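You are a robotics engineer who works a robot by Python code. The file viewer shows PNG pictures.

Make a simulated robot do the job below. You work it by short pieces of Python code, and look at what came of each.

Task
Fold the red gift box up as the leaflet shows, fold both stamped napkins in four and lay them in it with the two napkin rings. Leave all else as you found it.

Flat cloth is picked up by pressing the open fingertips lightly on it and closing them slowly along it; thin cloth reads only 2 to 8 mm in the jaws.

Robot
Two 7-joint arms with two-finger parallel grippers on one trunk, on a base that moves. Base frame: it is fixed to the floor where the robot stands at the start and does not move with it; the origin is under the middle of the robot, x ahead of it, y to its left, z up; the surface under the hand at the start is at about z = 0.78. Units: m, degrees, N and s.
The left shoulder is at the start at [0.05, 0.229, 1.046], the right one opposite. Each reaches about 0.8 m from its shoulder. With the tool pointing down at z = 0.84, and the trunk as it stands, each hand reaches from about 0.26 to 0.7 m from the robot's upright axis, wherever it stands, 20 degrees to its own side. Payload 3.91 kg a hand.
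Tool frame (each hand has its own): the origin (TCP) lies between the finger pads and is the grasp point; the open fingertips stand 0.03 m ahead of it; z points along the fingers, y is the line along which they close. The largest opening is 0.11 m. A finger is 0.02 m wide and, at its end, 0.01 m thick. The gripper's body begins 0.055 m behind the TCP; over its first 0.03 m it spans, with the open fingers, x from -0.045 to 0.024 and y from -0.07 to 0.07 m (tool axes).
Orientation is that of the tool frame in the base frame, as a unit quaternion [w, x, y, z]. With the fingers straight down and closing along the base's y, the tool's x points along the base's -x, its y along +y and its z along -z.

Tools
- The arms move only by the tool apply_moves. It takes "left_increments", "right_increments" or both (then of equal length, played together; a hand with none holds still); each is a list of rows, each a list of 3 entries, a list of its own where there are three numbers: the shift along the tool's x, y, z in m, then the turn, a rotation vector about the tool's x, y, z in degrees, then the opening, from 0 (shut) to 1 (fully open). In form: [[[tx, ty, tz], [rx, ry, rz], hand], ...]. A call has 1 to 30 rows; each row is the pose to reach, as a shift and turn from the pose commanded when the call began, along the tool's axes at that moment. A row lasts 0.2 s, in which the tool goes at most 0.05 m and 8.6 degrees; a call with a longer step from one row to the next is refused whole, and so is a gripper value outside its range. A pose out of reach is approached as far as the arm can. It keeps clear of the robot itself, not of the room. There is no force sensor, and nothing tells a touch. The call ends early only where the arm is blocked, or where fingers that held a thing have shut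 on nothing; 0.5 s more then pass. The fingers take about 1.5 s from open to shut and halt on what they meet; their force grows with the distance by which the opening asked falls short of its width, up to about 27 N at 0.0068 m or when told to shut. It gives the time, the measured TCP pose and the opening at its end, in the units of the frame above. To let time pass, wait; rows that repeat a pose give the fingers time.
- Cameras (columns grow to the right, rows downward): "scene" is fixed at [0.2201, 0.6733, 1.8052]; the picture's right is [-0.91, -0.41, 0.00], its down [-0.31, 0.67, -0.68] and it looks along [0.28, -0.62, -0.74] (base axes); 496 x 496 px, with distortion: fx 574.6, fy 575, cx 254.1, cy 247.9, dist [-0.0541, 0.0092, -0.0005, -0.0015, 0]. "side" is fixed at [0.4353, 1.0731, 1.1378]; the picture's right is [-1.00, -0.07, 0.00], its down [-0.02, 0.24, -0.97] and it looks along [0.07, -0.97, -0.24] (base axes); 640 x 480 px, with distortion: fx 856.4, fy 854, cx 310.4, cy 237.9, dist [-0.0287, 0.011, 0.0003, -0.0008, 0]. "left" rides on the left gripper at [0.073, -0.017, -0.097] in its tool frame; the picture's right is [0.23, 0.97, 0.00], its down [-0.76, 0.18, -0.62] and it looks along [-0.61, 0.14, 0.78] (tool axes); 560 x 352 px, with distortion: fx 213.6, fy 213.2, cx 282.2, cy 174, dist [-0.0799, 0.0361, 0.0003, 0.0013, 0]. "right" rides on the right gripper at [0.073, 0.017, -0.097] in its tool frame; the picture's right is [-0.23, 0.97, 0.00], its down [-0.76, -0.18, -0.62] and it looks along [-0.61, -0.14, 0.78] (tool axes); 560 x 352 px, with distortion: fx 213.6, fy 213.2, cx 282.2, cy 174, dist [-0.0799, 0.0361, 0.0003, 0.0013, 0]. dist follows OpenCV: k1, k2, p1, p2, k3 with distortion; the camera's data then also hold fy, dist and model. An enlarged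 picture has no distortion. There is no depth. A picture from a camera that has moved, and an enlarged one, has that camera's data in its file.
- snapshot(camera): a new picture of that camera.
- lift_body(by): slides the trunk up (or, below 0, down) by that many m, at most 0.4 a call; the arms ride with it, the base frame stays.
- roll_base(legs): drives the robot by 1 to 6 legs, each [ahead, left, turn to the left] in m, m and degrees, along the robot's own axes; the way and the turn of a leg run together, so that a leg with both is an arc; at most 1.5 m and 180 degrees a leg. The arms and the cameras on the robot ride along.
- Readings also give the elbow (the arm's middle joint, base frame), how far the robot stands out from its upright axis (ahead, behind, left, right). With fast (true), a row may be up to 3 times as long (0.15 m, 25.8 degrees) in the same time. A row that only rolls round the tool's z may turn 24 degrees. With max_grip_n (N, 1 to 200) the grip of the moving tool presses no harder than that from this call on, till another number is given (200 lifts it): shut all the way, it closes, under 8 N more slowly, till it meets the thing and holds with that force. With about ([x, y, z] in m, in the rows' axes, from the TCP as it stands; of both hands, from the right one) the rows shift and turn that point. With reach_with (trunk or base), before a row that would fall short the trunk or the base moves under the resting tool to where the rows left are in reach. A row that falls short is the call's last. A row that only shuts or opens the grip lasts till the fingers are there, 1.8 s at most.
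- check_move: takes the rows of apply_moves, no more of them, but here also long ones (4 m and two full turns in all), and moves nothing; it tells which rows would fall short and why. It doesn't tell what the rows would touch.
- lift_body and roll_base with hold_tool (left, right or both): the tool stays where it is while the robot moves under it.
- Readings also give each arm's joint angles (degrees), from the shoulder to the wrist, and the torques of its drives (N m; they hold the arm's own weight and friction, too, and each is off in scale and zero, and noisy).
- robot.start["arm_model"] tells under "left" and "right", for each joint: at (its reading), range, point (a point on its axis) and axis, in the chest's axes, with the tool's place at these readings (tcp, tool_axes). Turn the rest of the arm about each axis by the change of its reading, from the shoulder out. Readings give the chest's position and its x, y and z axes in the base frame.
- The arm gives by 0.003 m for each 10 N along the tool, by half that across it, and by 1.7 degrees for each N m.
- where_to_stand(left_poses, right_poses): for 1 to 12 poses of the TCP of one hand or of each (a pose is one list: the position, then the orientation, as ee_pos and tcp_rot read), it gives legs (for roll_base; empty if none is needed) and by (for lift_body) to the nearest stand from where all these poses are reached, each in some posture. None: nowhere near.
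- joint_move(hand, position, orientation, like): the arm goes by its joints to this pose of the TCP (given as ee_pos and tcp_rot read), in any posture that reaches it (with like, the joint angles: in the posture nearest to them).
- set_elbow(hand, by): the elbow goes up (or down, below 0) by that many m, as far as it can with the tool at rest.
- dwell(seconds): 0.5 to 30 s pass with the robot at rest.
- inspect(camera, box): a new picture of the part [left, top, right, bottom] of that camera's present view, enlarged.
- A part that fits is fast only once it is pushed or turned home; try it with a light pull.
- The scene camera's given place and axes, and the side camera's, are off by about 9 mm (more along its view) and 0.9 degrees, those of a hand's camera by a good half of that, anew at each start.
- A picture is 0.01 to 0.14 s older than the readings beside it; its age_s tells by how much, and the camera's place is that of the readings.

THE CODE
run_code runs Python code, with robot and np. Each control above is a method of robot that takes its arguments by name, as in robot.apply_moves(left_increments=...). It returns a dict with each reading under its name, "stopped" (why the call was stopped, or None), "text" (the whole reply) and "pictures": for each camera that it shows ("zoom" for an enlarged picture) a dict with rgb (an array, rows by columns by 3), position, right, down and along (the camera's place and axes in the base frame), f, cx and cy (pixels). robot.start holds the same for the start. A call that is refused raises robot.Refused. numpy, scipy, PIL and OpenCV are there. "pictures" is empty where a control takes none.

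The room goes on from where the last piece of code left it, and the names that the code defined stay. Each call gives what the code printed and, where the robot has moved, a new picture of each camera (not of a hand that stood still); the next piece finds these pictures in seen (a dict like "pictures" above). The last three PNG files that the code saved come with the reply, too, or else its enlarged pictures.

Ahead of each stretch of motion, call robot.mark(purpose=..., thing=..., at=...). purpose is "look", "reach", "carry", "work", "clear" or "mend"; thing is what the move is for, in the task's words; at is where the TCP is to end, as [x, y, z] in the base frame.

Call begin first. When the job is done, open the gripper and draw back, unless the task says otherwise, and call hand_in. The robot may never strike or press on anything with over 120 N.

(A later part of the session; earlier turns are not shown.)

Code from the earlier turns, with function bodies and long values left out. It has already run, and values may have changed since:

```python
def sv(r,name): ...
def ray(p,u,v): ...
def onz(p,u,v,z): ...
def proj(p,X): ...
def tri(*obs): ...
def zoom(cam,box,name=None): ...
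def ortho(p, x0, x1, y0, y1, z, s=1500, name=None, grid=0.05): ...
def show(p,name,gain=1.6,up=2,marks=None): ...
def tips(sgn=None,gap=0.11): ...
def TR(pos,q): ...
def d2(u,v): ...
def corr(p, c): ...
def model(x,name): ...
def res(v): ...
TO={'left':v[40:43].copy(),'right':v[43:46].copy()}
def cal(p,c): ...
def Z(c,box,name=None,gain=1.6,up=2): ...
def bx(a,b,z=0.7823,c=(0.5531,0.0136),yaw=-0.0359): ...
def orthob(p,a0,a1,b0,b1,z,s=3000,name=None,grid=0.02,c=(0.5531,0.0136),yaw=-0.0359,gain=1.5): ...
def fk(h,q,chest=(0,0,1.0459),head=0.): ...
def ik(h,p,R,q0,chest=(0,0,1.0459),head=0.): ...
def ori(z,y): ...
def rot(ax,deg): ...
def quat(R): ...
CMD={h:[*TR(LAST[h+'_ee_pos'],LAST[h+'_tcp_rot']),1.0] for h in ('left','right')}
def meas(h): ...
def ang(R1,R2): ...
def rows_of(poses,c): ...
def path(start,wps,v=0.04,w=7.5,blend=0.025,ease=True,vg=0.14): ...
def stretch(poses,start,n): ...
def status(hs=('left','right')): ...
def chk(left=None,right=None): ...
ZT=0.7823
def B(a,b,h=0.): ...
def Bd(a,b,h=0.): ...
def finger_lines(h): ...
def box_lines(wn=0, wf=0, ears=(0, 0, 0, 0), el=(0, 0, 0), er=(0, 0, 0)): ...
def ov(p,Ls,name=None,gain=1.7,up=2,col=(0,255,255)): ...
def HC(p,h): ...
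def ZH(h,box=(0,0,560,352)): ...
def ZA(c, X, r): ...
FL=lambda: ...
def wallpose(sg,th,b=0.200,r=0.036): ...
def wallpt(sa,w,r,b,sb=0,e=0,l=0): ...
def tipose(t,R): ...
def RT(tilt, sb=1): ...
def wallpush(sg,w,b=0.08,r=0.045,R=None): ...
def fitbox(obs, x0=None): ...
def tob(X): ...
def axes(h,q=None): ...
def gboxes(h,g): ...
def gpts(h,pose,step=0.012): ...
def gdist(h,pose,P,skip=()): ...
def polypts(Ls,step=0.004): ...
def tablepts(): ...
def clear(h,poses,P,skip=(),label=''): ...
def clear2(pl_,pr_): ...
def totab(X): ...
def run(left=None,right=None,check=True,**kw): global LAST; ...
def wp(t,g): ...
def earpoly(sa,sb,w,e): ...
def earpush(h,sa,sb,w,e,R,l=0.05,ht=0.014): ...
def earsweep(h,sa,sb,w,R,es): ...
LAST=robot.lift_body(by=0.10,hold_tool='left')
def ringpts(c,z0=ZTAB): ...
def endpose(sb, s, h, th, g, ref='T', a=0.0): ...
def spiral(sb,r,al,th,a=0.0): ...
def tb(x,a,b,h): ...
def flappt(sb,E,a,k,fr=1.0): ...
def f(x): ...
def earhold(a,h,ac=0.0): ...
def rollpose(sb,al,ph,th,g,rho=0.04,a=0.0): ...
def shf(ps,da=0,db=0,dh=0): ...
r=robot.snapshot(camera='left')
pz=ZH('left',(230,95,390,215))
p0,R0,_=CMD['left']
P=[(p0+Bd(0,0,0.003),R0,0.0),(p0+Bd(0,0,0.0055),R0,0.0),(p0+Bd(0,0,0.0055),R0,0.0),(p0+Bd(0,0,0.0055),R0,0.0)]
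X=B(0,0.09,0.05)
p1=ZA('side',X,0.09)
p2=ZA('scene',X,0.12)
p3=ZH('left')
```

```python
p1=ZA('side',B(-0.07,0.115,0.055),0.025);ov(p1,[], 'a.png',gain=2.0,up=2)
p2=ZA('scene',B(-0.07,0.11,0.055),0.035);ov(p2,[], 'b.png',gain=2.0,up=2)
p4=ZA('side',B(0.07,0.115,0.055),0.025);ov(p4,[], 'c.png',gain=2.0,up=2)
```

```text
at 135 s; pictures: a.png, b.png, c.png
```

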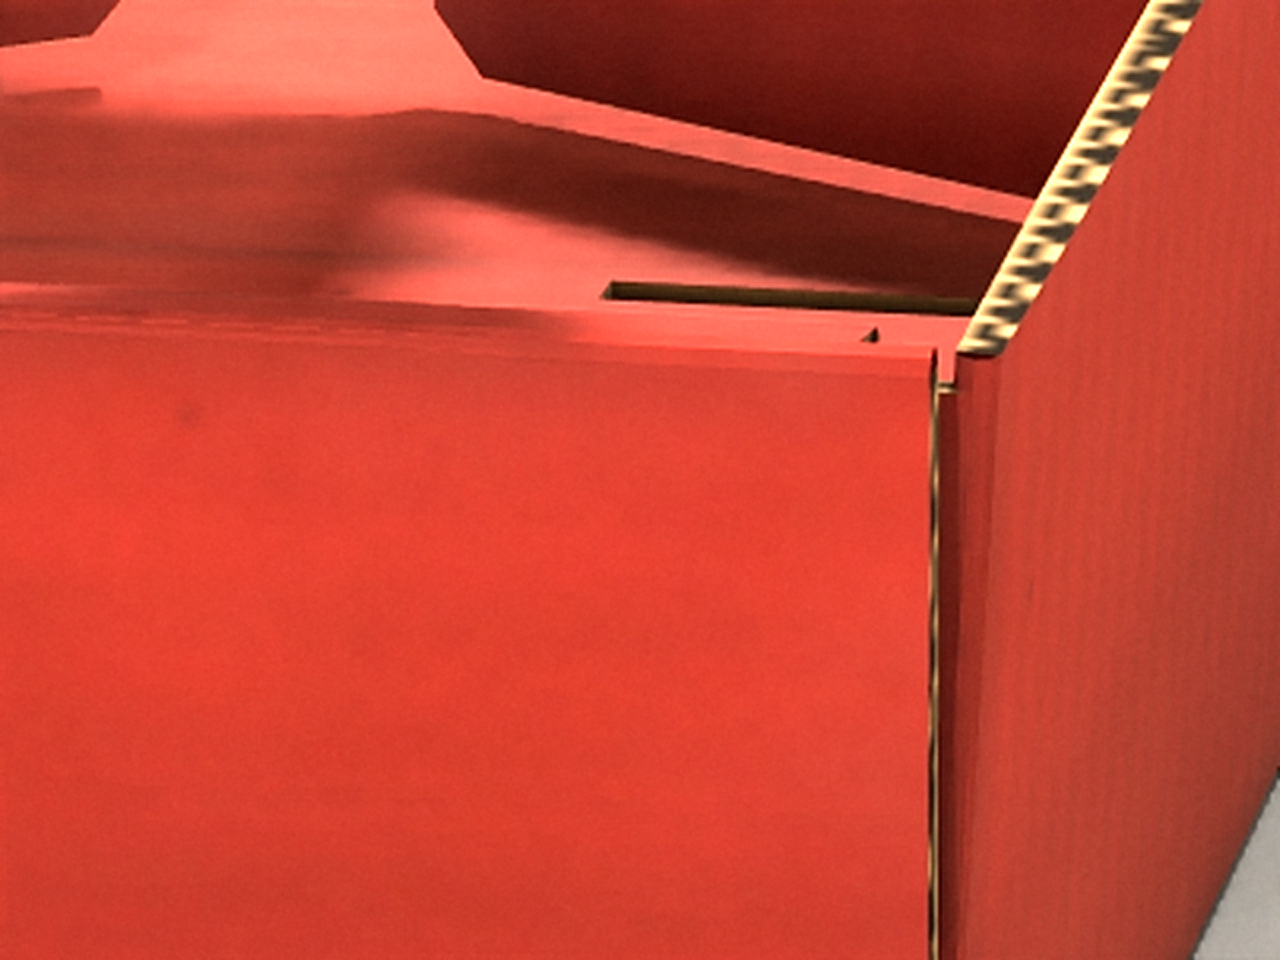

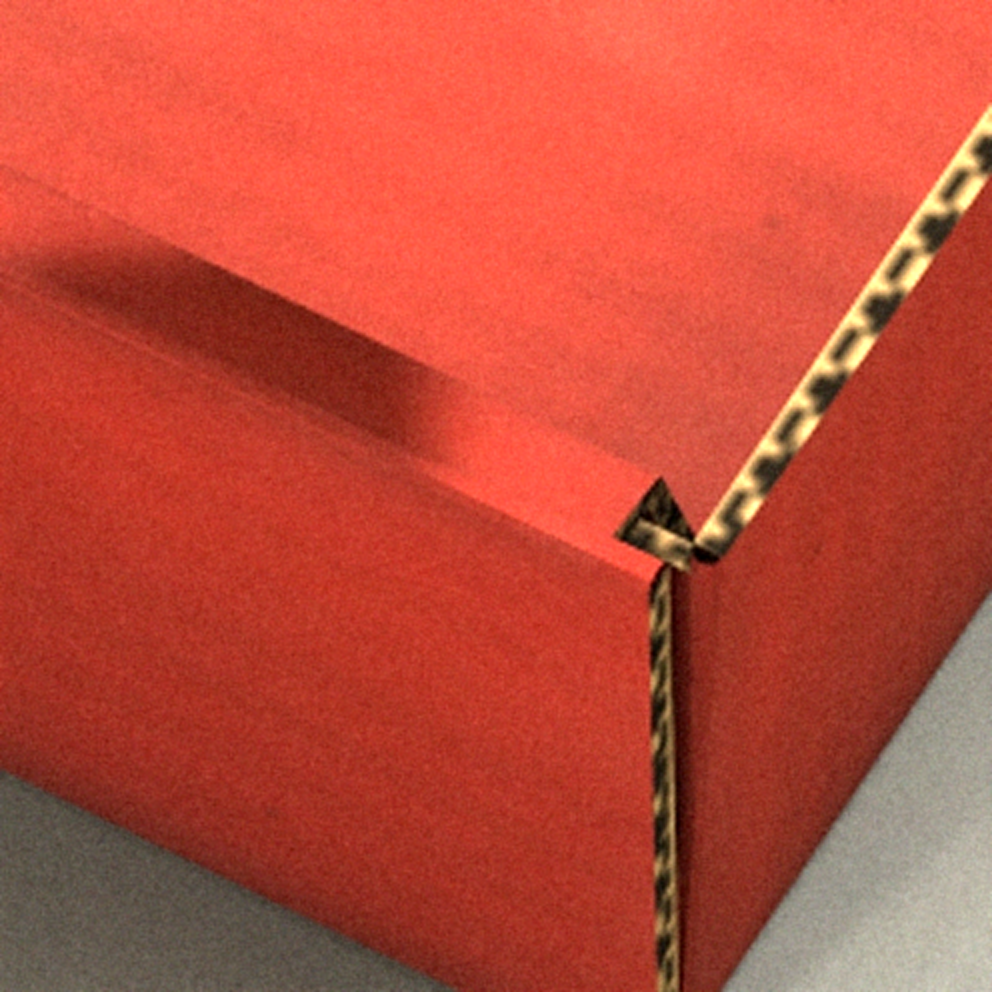

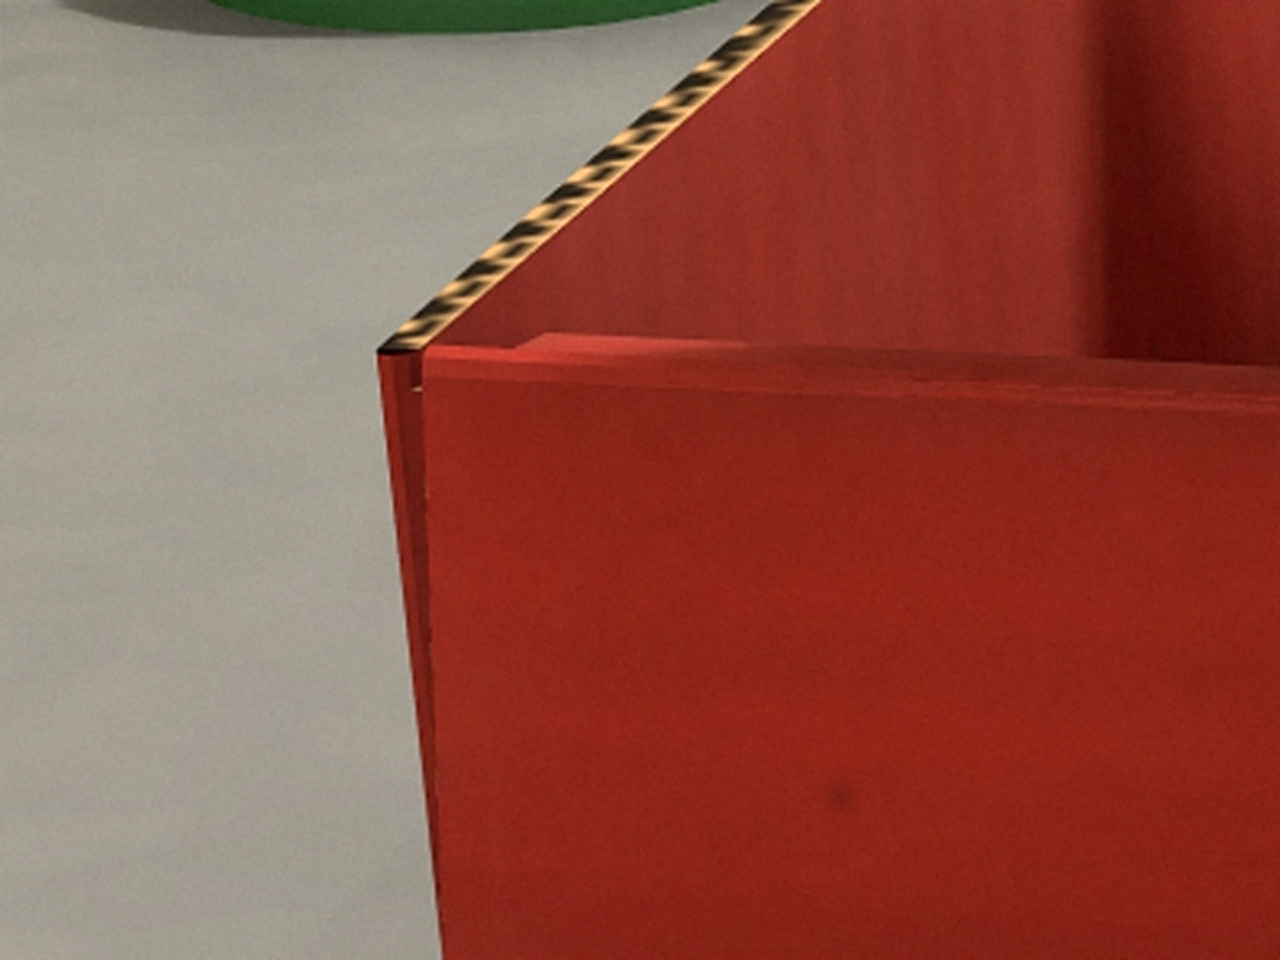

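```python
BO=0.1212
def pinchL(g,ht,tilt=0,gc=None,a=0.0):
    R=RT(tilt,1);y=rot(Bd(1,0,0),-tilt)@Bd(0,1,0)
    tip=B(a,BO,ht+0.0006)-y*g/2
    return (*tipose(tip,R),(g if gc is None else gc)/0.11)
CMD['left'][2]=0.0198/0.11
P=[pinchL(0.0225,0.0285,0,0.025),pinchL(0.027,0.027,0,0.029),pinchL(0.031,0.0235,0,0.032),pinchL(0.032,0.019),pinchL(0.032,0.0145),pinchL(0.032,0.0115)]
for p in P: print(tob(p[0]).round(4),round(p[2]*.11,4))
robot.mark(purpose='work',thing='inner wall of the gift box, left end',at=list(map(float,P[-1][0])))
run(left=P);status()
X=B(0,0.09,0.05)
p1=ZA('side',X,0.09);ov(p1,[], 'a.png',gain=1.6,up=2)
p2=ZA('scene',X,0.12);ov(p2,[], 'b.png',gain=1.6,up=2)
p3=ZH('left');ov(p3,[],'c.png',gain=1.8,up=2)
```

```text
[0.     0.11   0.0591] 0.025
[0.     0.1077 0.0576] 0.029
[0.     0.1057 0.0541] 0.032
[0.     0.1052 0.0496] 0.032
[0.     0.1052 0.0451] 0.032
[0.     0.1052 0.0421] 0.032
left pos [0.5811 0.0778 0.8288] err mm [0.  4.9 4.4] ang 0.8 gap 0.0313 q [85.1, 26.7, -94.2, 97.3, 84.4, -84.8, 65.6] tq [13.11, -4.15, 7.07, 1.7, 1.04, 2.53, 0.03] elb [0.465, 0.3511, 1.05]
right pos [ 0.5563 -0.1631  0.8626] err mm [ 0.7 -1.6  7.1] ang 0.8 gap 0.0227 q [99.1, 42.5, -105.6, 110.3, -87.5, 79.4, -17.5] tq [6.53, -1.69, 2.71, 2.08, 0.58, -1.4, 0.09] elb [0.4209, -0.424, 1.1091]
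t 136.2 chest [0.1296, 0.0007, 1.0757] base [0.1315, 0.002, -0.0]
at 136 s; pictures: scene, left, side, a.png, b.png, c.png
```

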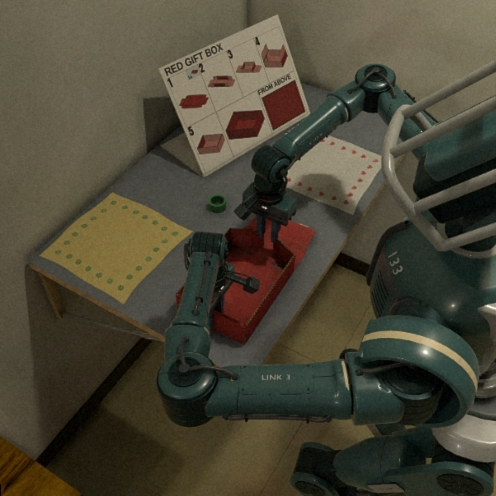

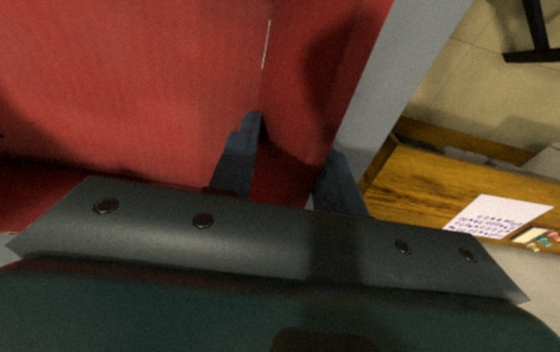

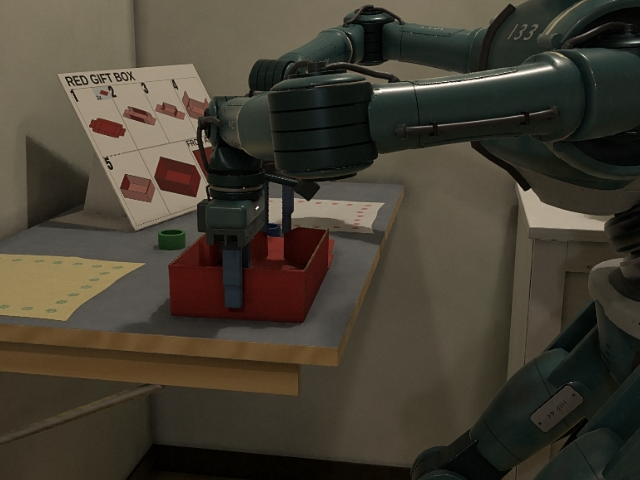

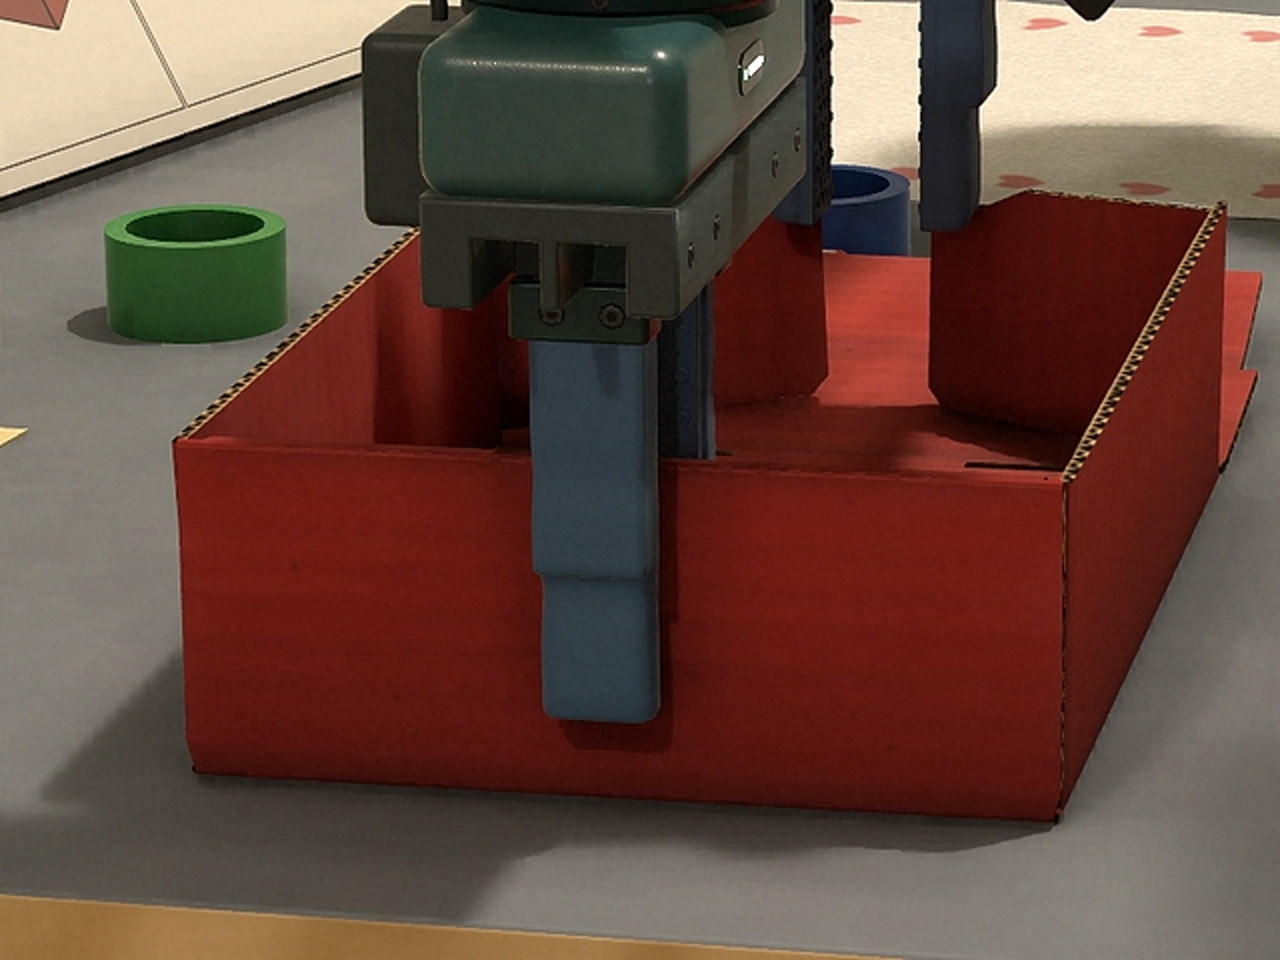

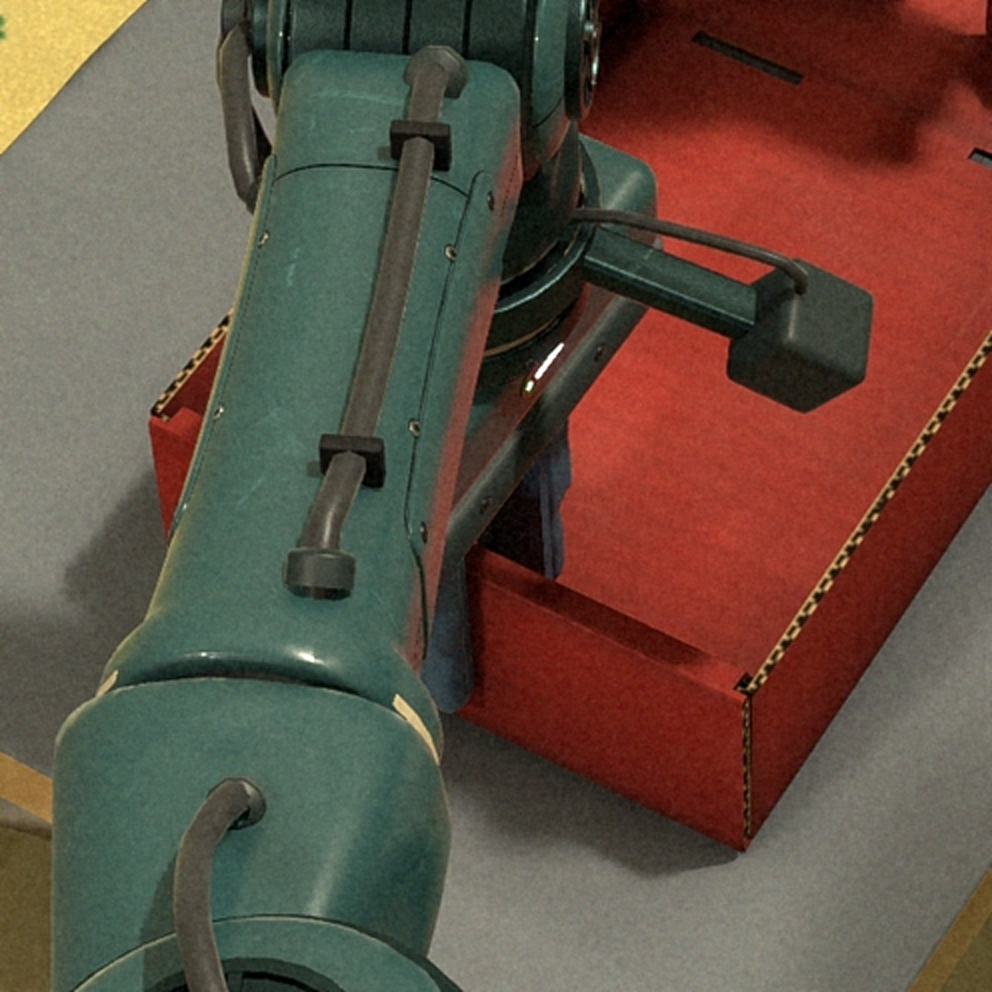

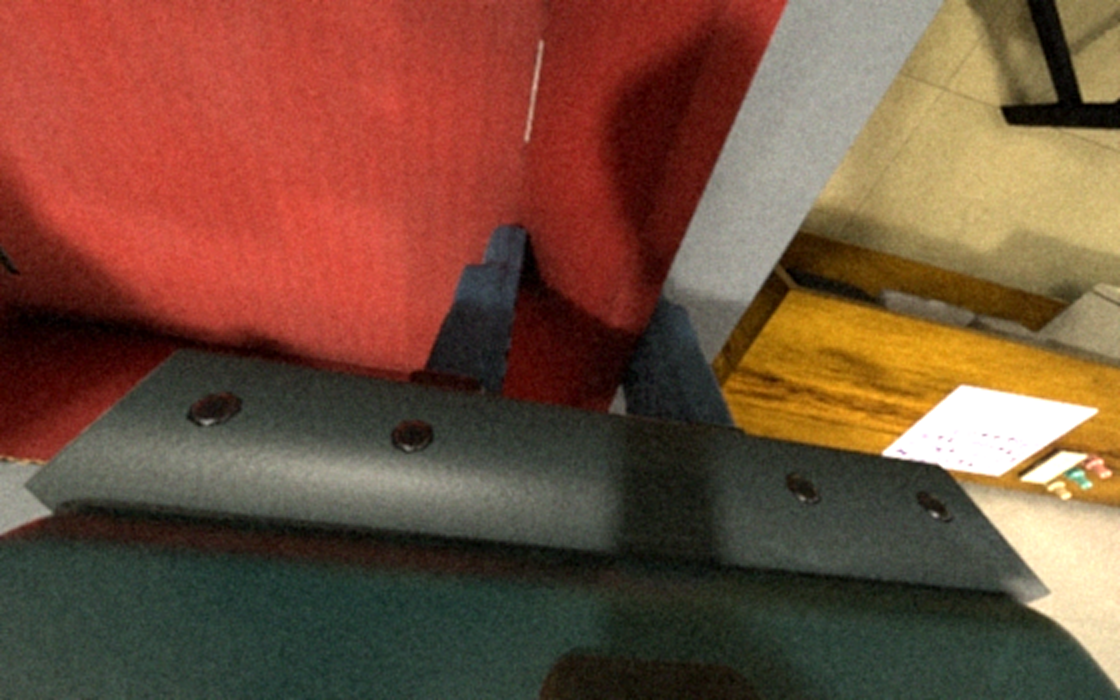

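```python
BO=0.1258
P=[pinchL(0.030,0.014,0,0.027),pinchL(0.025,0.0152,0,0.021),pinchL(0.019,0.0155,0,0.014),pinchL(0.014,0.0155,0,0.0),pinchL(0.011,0.0155,0,0.0),pinchL(0.011,0.0155,0,0.0)]
robot.mark(purpose='work',thing='inner wall of the gift box, left end',at=list(map(float,P[-1][0])))
run(left=P);status();print(LAST['text'][-400:]);print(LAST.keys())
X=B(0,0.09,0.05)
p1=ZA('side',X,0.09);ov(p1,[], 'a.png',gain=1.6,up=2)
p2=ZA('scene',X,0.12);ov(p2,[], 'b.png',gain=1.6,up=2)
p3=ZH('left');ov(p3,[],'c.png',gain=1.8,up=2)
```

```text
left pos [0.5812 0.0865 0.8297] err mm [-1.4 -1.4  1.3] ang 1.0 gap 0.0212 q [84.7, 29.2, -93.5, 98.6, 84.8, -83.8, 64.1] tq [16.77, 0.0, 5.66, 0.34, -0.21, -0.68, 0.01] elb [0.4602, 0.363, 1.049]
right pos [ 0.556  -0.1628  0.8617] err mm [ 0.4 -1.3  6.2] ang 0.7 gap 0.0234 q [99.0, 42.4, -105.6, 110.3, -87.4, 79.3, -17.4] tq [7.01, -0.93, 2.88, 1.54, 0.33, -1.1, 0.06] elb [0.4211, -0.4229, 1.1079]
t 137.6 chest [0.1302, -0.0002, 1.0756] base [0.1314, 0.002, -0.0]
s: [7.01, -0.93, 2.88, 1.54, 0.33, -1.1, 0.06]
right_elbow: [0.4211, -0.4229, 1.1079]
left joints allow a turn about the tool's z of: [230.0, -110.0]
trunk travel left (down, up): [-0.296, 0.207]
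robot x, y, heading: [0.1314, 0.002, -0.0]
stands out: [0.5, 0.3, 0.42, 0.49]
chest position: [0.1302, -0.0002, 1.0756]
chest axes: [[1.0, 0.0014, 0.0011], [-0.0014, 1.0, 0.0001], [-0.0011, -0.0001, 1.0]]
dict_keys(['stopped', 'text', 't', 'left_ee_pos', 'left_tcp_rot', 'left_finger_gap', 'left_joint angles', 'left_joint torques', 'left_elbow', 'right_ee_pos', 'right_tcp_rot', 'right_finger_gap', 'right_joint angles', 'right_joint torques', 'right_elbow', "left joints allow a turn about the tool's z of", 'trunk travel left (down, up)', 'robot x, y, heading', 'stands out', 'chest position', 'chest axes', 'pictures'])
at 138 s; pictures: scene, left, side, a.png, b.png, c.png
```

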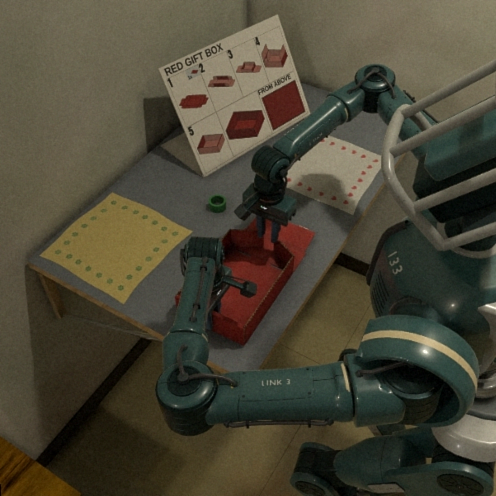

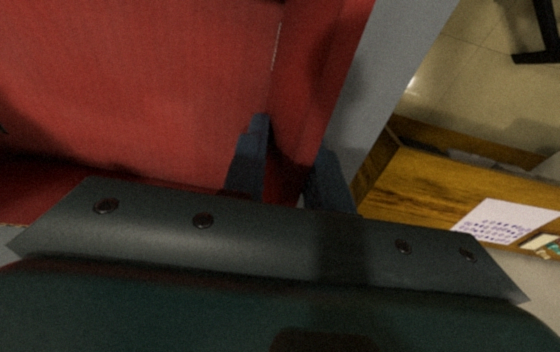

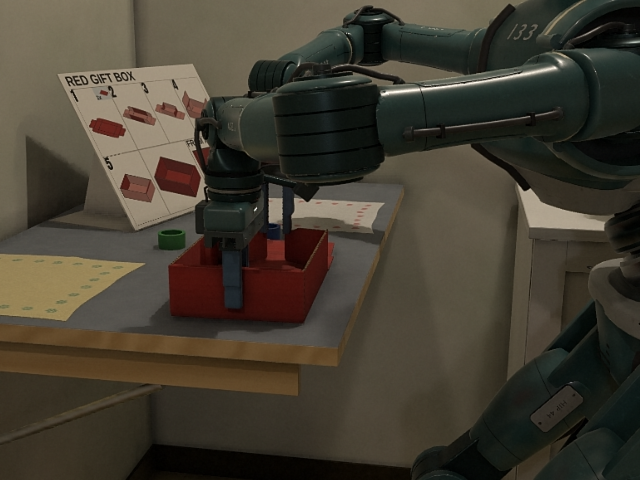

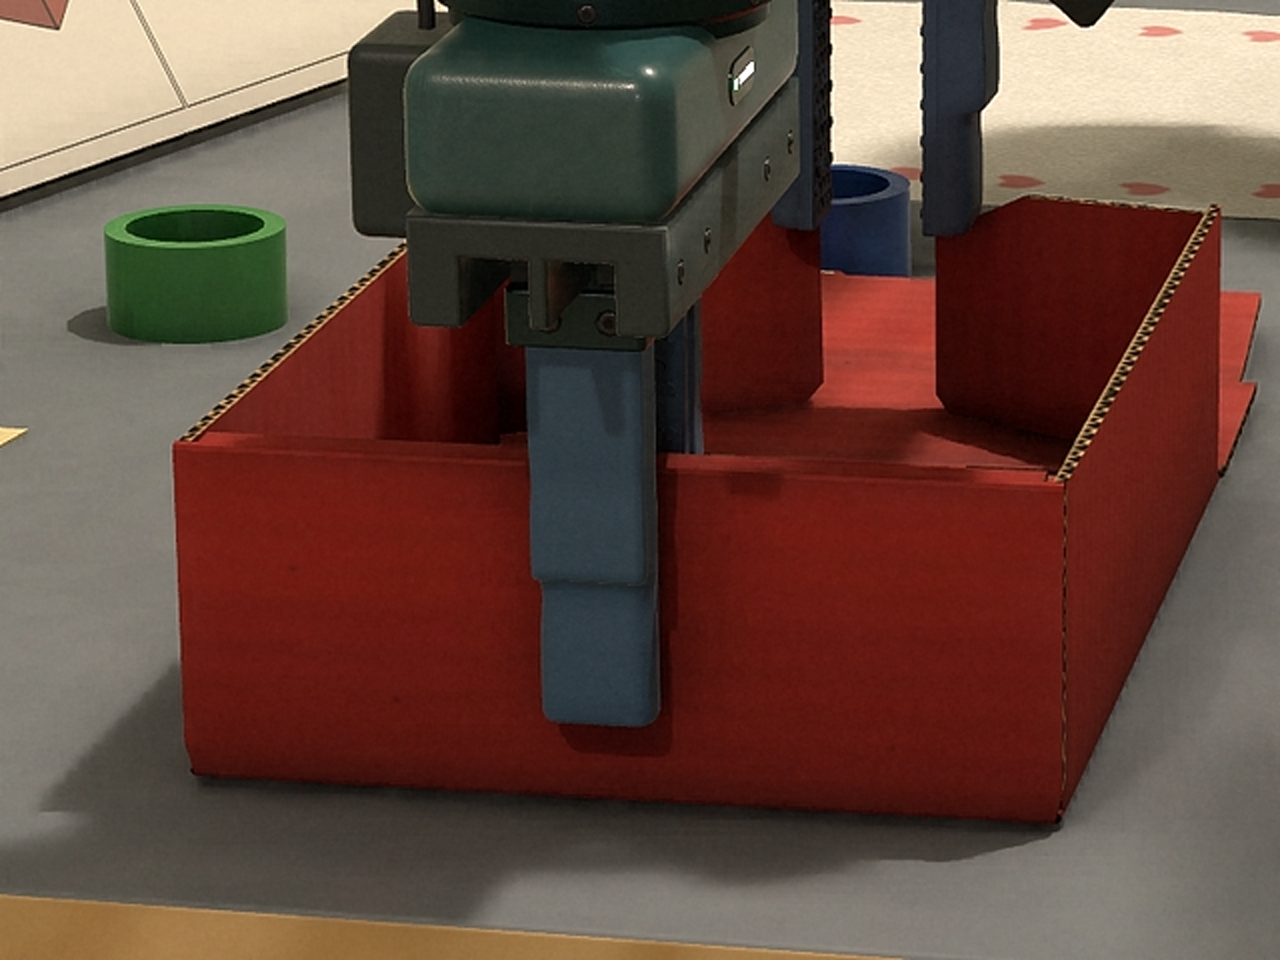

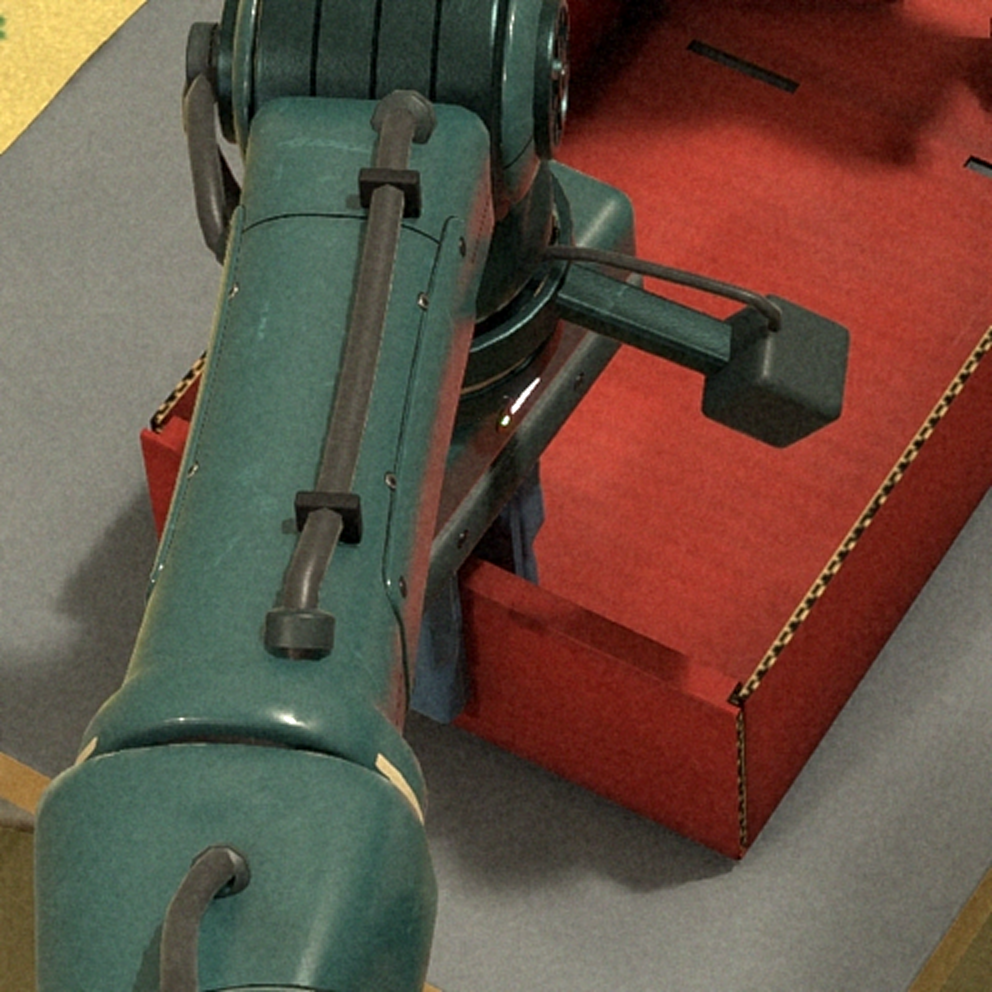

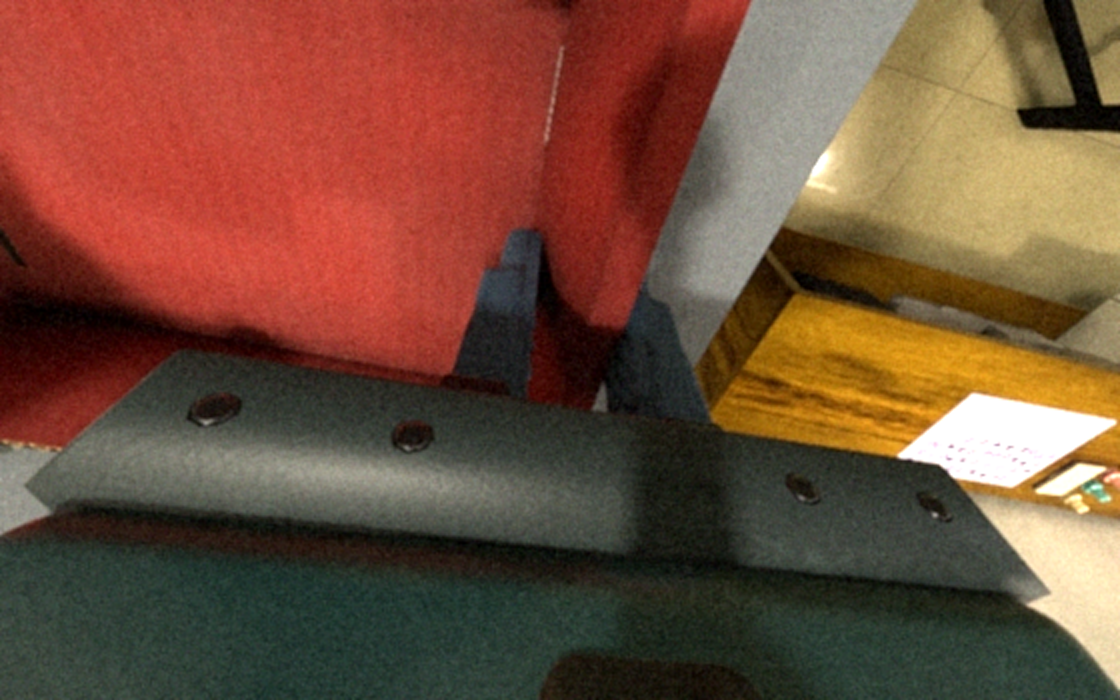

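```python
print(tob(meas('left')[0]),TO)
def pinch(sb,BO,tau,l,g,gc=None,a=0.0,dz=0.0006):
    # outer pad through the top edge of the outer wall; tau>0: body leans inward
    t=np.radians(tau);z=np.array([np.sin(t),-np.cos(t)]);u=np.array([-np.cos(t),-np.sin(t)])
    T=np.array([BO,0.063])+l*z+u*g/2
    return (*tipose(B(a,sb*T[0],T[1]+dz),RT(-tau,sb)),(g if gc is None else gc)/0.11)
BO=0.1288
CMD['left'][2]=0.0212/0.11
A=[pinch(1,BO,1,0.0465,0.024,0.027),pinch(1,BO,3,0.048,0.030,0.033),pinch(1,BO,5,0.0515,0.034,0.035),pinch(1,BO,6,0.0545,0.035,0.035),pinch(1,BO,6,0.0545,0.034,0.035)]
pr,Rr,gr=CMD['right']
Rt=[(pr+np.array([0,0,d]),Rr,gr) for d in (0.0015,0.003,0.0045)]
for p in A: print(tob(p[0]+0.03*p[1][:,2]).round(4),round(p[2]*.11,4))
robot.mark(purpose='work',thing='inner wall of the gift box, left end',at=list(map(float,A[-1][0])))
run(left=A,right=Rt);status()
X=B(0,0.09,0.05)
p1=ZA('side',X,0.09);ov(p1,[], 'a.png',gain=1.6,up=2)
p3=ZH('left');ov(p3,[],'c.png',gain=1.8,up=2)
```

```text
[-0.0013  0.1188  0.0474] {'left': array([-0.0001, -0.0023, -0.0002]), 'right': array([0.0002, 0.0023, 0.0003])}
[-0.      0.1176  0.0169] 0.027
[-0.      0.1163  0.0149] 0.033
[-0.      0.1164  0.0108] 0.035
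[-0.      0.1171  0.0076] 0.035
[-0.      0.1176  0.0076] 0.035
left pos [0.5822 0.0835 0.822 ] err mm [0.2 1.4 2.2] ang 0.5 gap 0.0364 q [85.5, 24.7, -96.0, 96.3, 82.6, -87.8, 66.8] tq [17.74, -2.18, 6.71, 0.87, 0.31, 0.71, 0.14] elb [0.469, 0.3409, 1.0508]
right pos [ 0.5558 -0.1622  0.8618] err mm [ 0.2 -0.7  1.8] ang 0.5 gap 0.0248 q [99.0, 42.5, -105.5, 110.3, -87.2, 79.3, -17.6] tq [10.25, 0.1, 4.99, 1.66, 0.28, -0.57, 0.12] elb [0.4211, -0.4241, 1.1083]
t 138.7 chest [0.1307, 0.0002, 1.0756] base [0.1315, 0.002, -0.0]
at 139 s; pictures: scene, left, side, a.png, c.png
```

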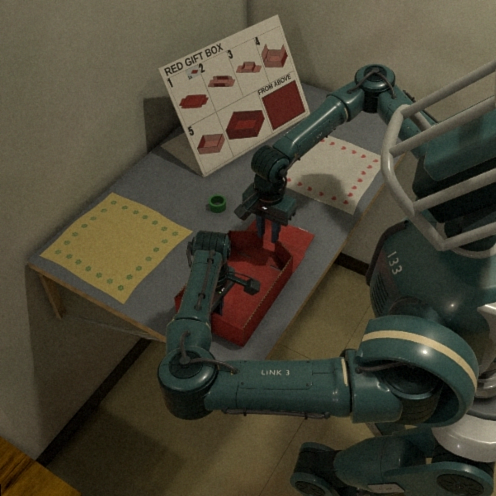

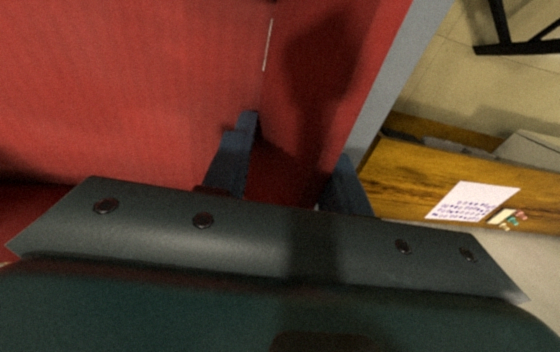

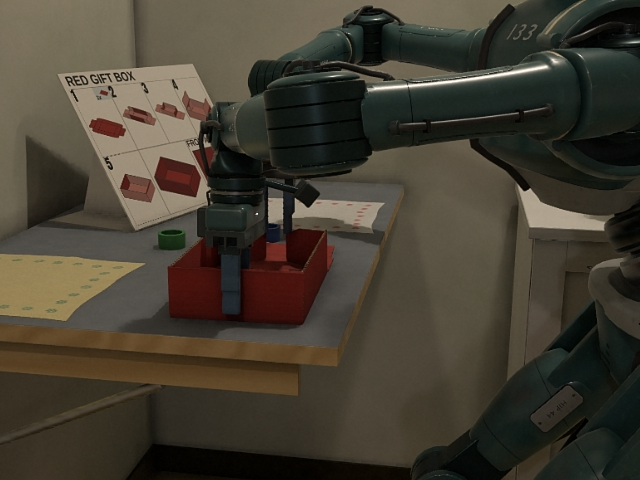

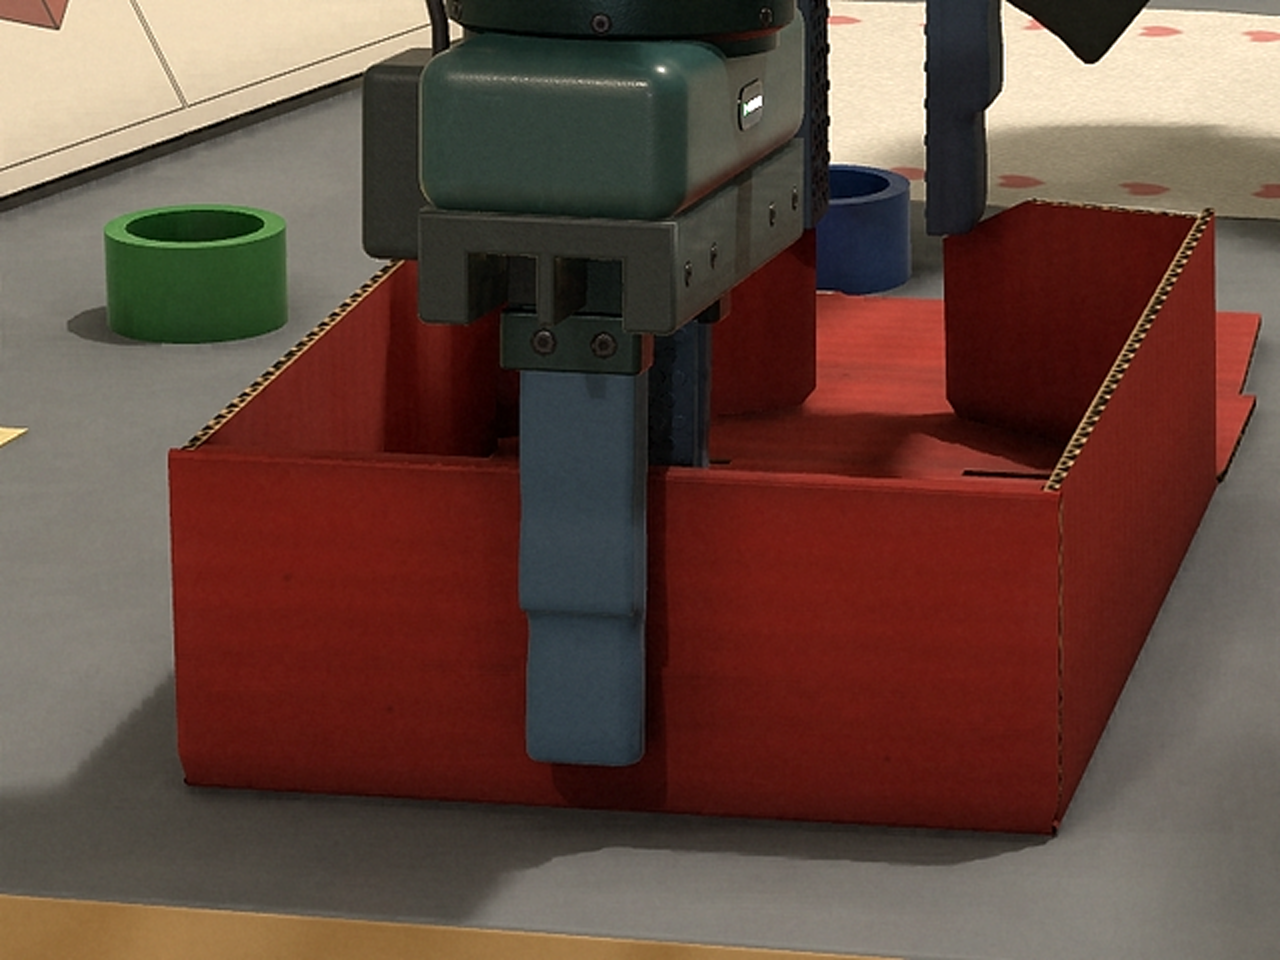

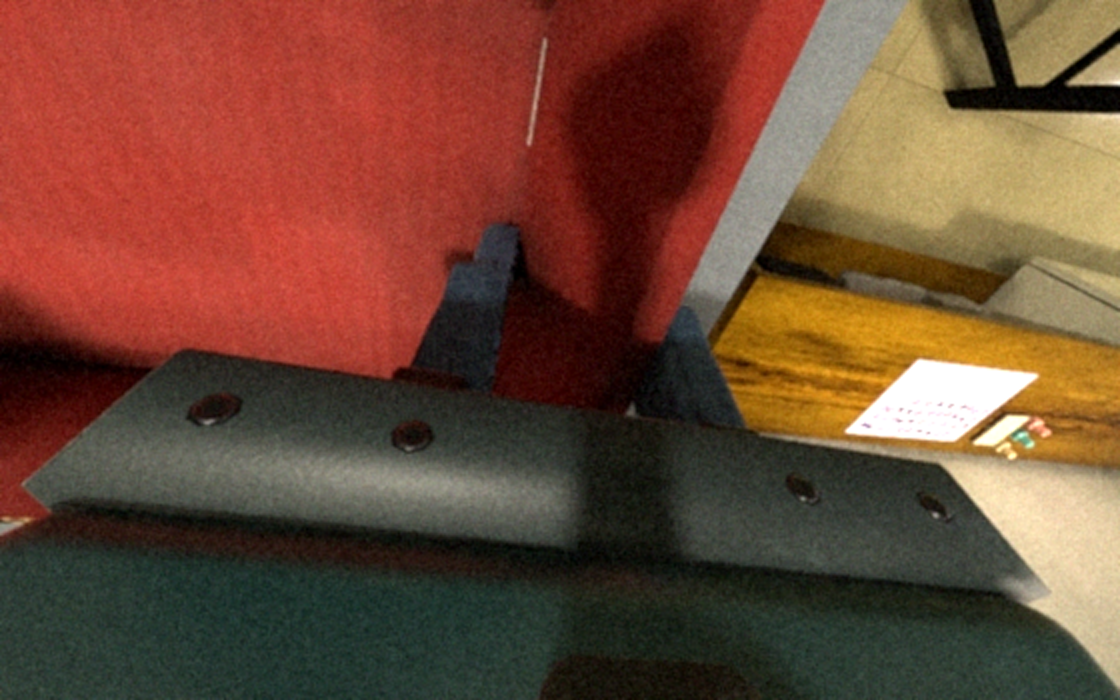

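```python
BO=0.1305
Bp=[pinch(1,BO,5,0.0535,0.032,0.028),pinch(1,BO,3.7,0.053,0.026,0.021),pinch(1,BO,2.4,0.053,0.020,0.013),pinch(1,BO,1.1,0.053,0.014,0.0),pinch(1,BO,0,0.053,0.011,0.0),pinch(1,BO,0,0.053,0.011,0.0)]
robot.mark(purpose='work',thing='inner wall of the gift box, left end',at=list(map(float,Bp[-1][0])))
run(left=Bp);status();print(LAST['text'][:120],'...',LAST['text'][-200:])
X=B(0,0.09,0.05)
p1=ZA('side',X,0.09);ov(p1,[], 'a.png',gain=1.6,up=2)
p2=ZA('scene',X,0.12);ov(p2,[], 'b.png',gain=1.6,up=2)
p3=ZH('left');ov(p3,[],'c.png',gain=1.8,up=2)
```

```text
left pos [0.5824 0.0931 0.8233] err mm [-0.7  0.6  0.4] ang 0.4 gap 0.009 q [84.2, 29.4, -93.9, 98.5, 83.7, -84.2, 63.8] tq [18.53, -0.32, 8.72, 0.57, 0.47, 0.82, 0.22] elb [0.459, 0.3649, 1.046]
right pos [ 0.5555 -0.162   0.8621] err mm [-0.1 -0.5  2.1] ang 0.4 gap 0.0248 q [99.0, 42.5, -105.4, 110.4, -87.2, 79.3, -17.6] tq [10.43, 0.08, 4.44, 1.11, 0.14, -0.38, 0.11] elb [0.4211, -0.4241, 1.1083]
t 140.2 chest [0.1307, 0.0, 1.0755] base [0.1315, 0.002, -0.0]
t: 140.2
left_ee_pos: [0.5824, 0.0931, 0.8233]
left_tcp_rot: [0.002, 0.05, 0.999, 0.002]
left_finger_gap: 0.009
left_joi ... robot x, y, heading: [0.1315, 0.002, -0.0]
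stands out: [0.5, 0.3, 0.42, 0.49]
chest position: [0.1307, 0.0, 1.0755]
chest axes: [[1.0, 0.0015, 0.0005], [-0.0015, 1.0, -0.0001], [-0.0005, 0.0001, 1.0]]
at 140 s; pictures: scene, left, side, a.png, b.png, c.png
```

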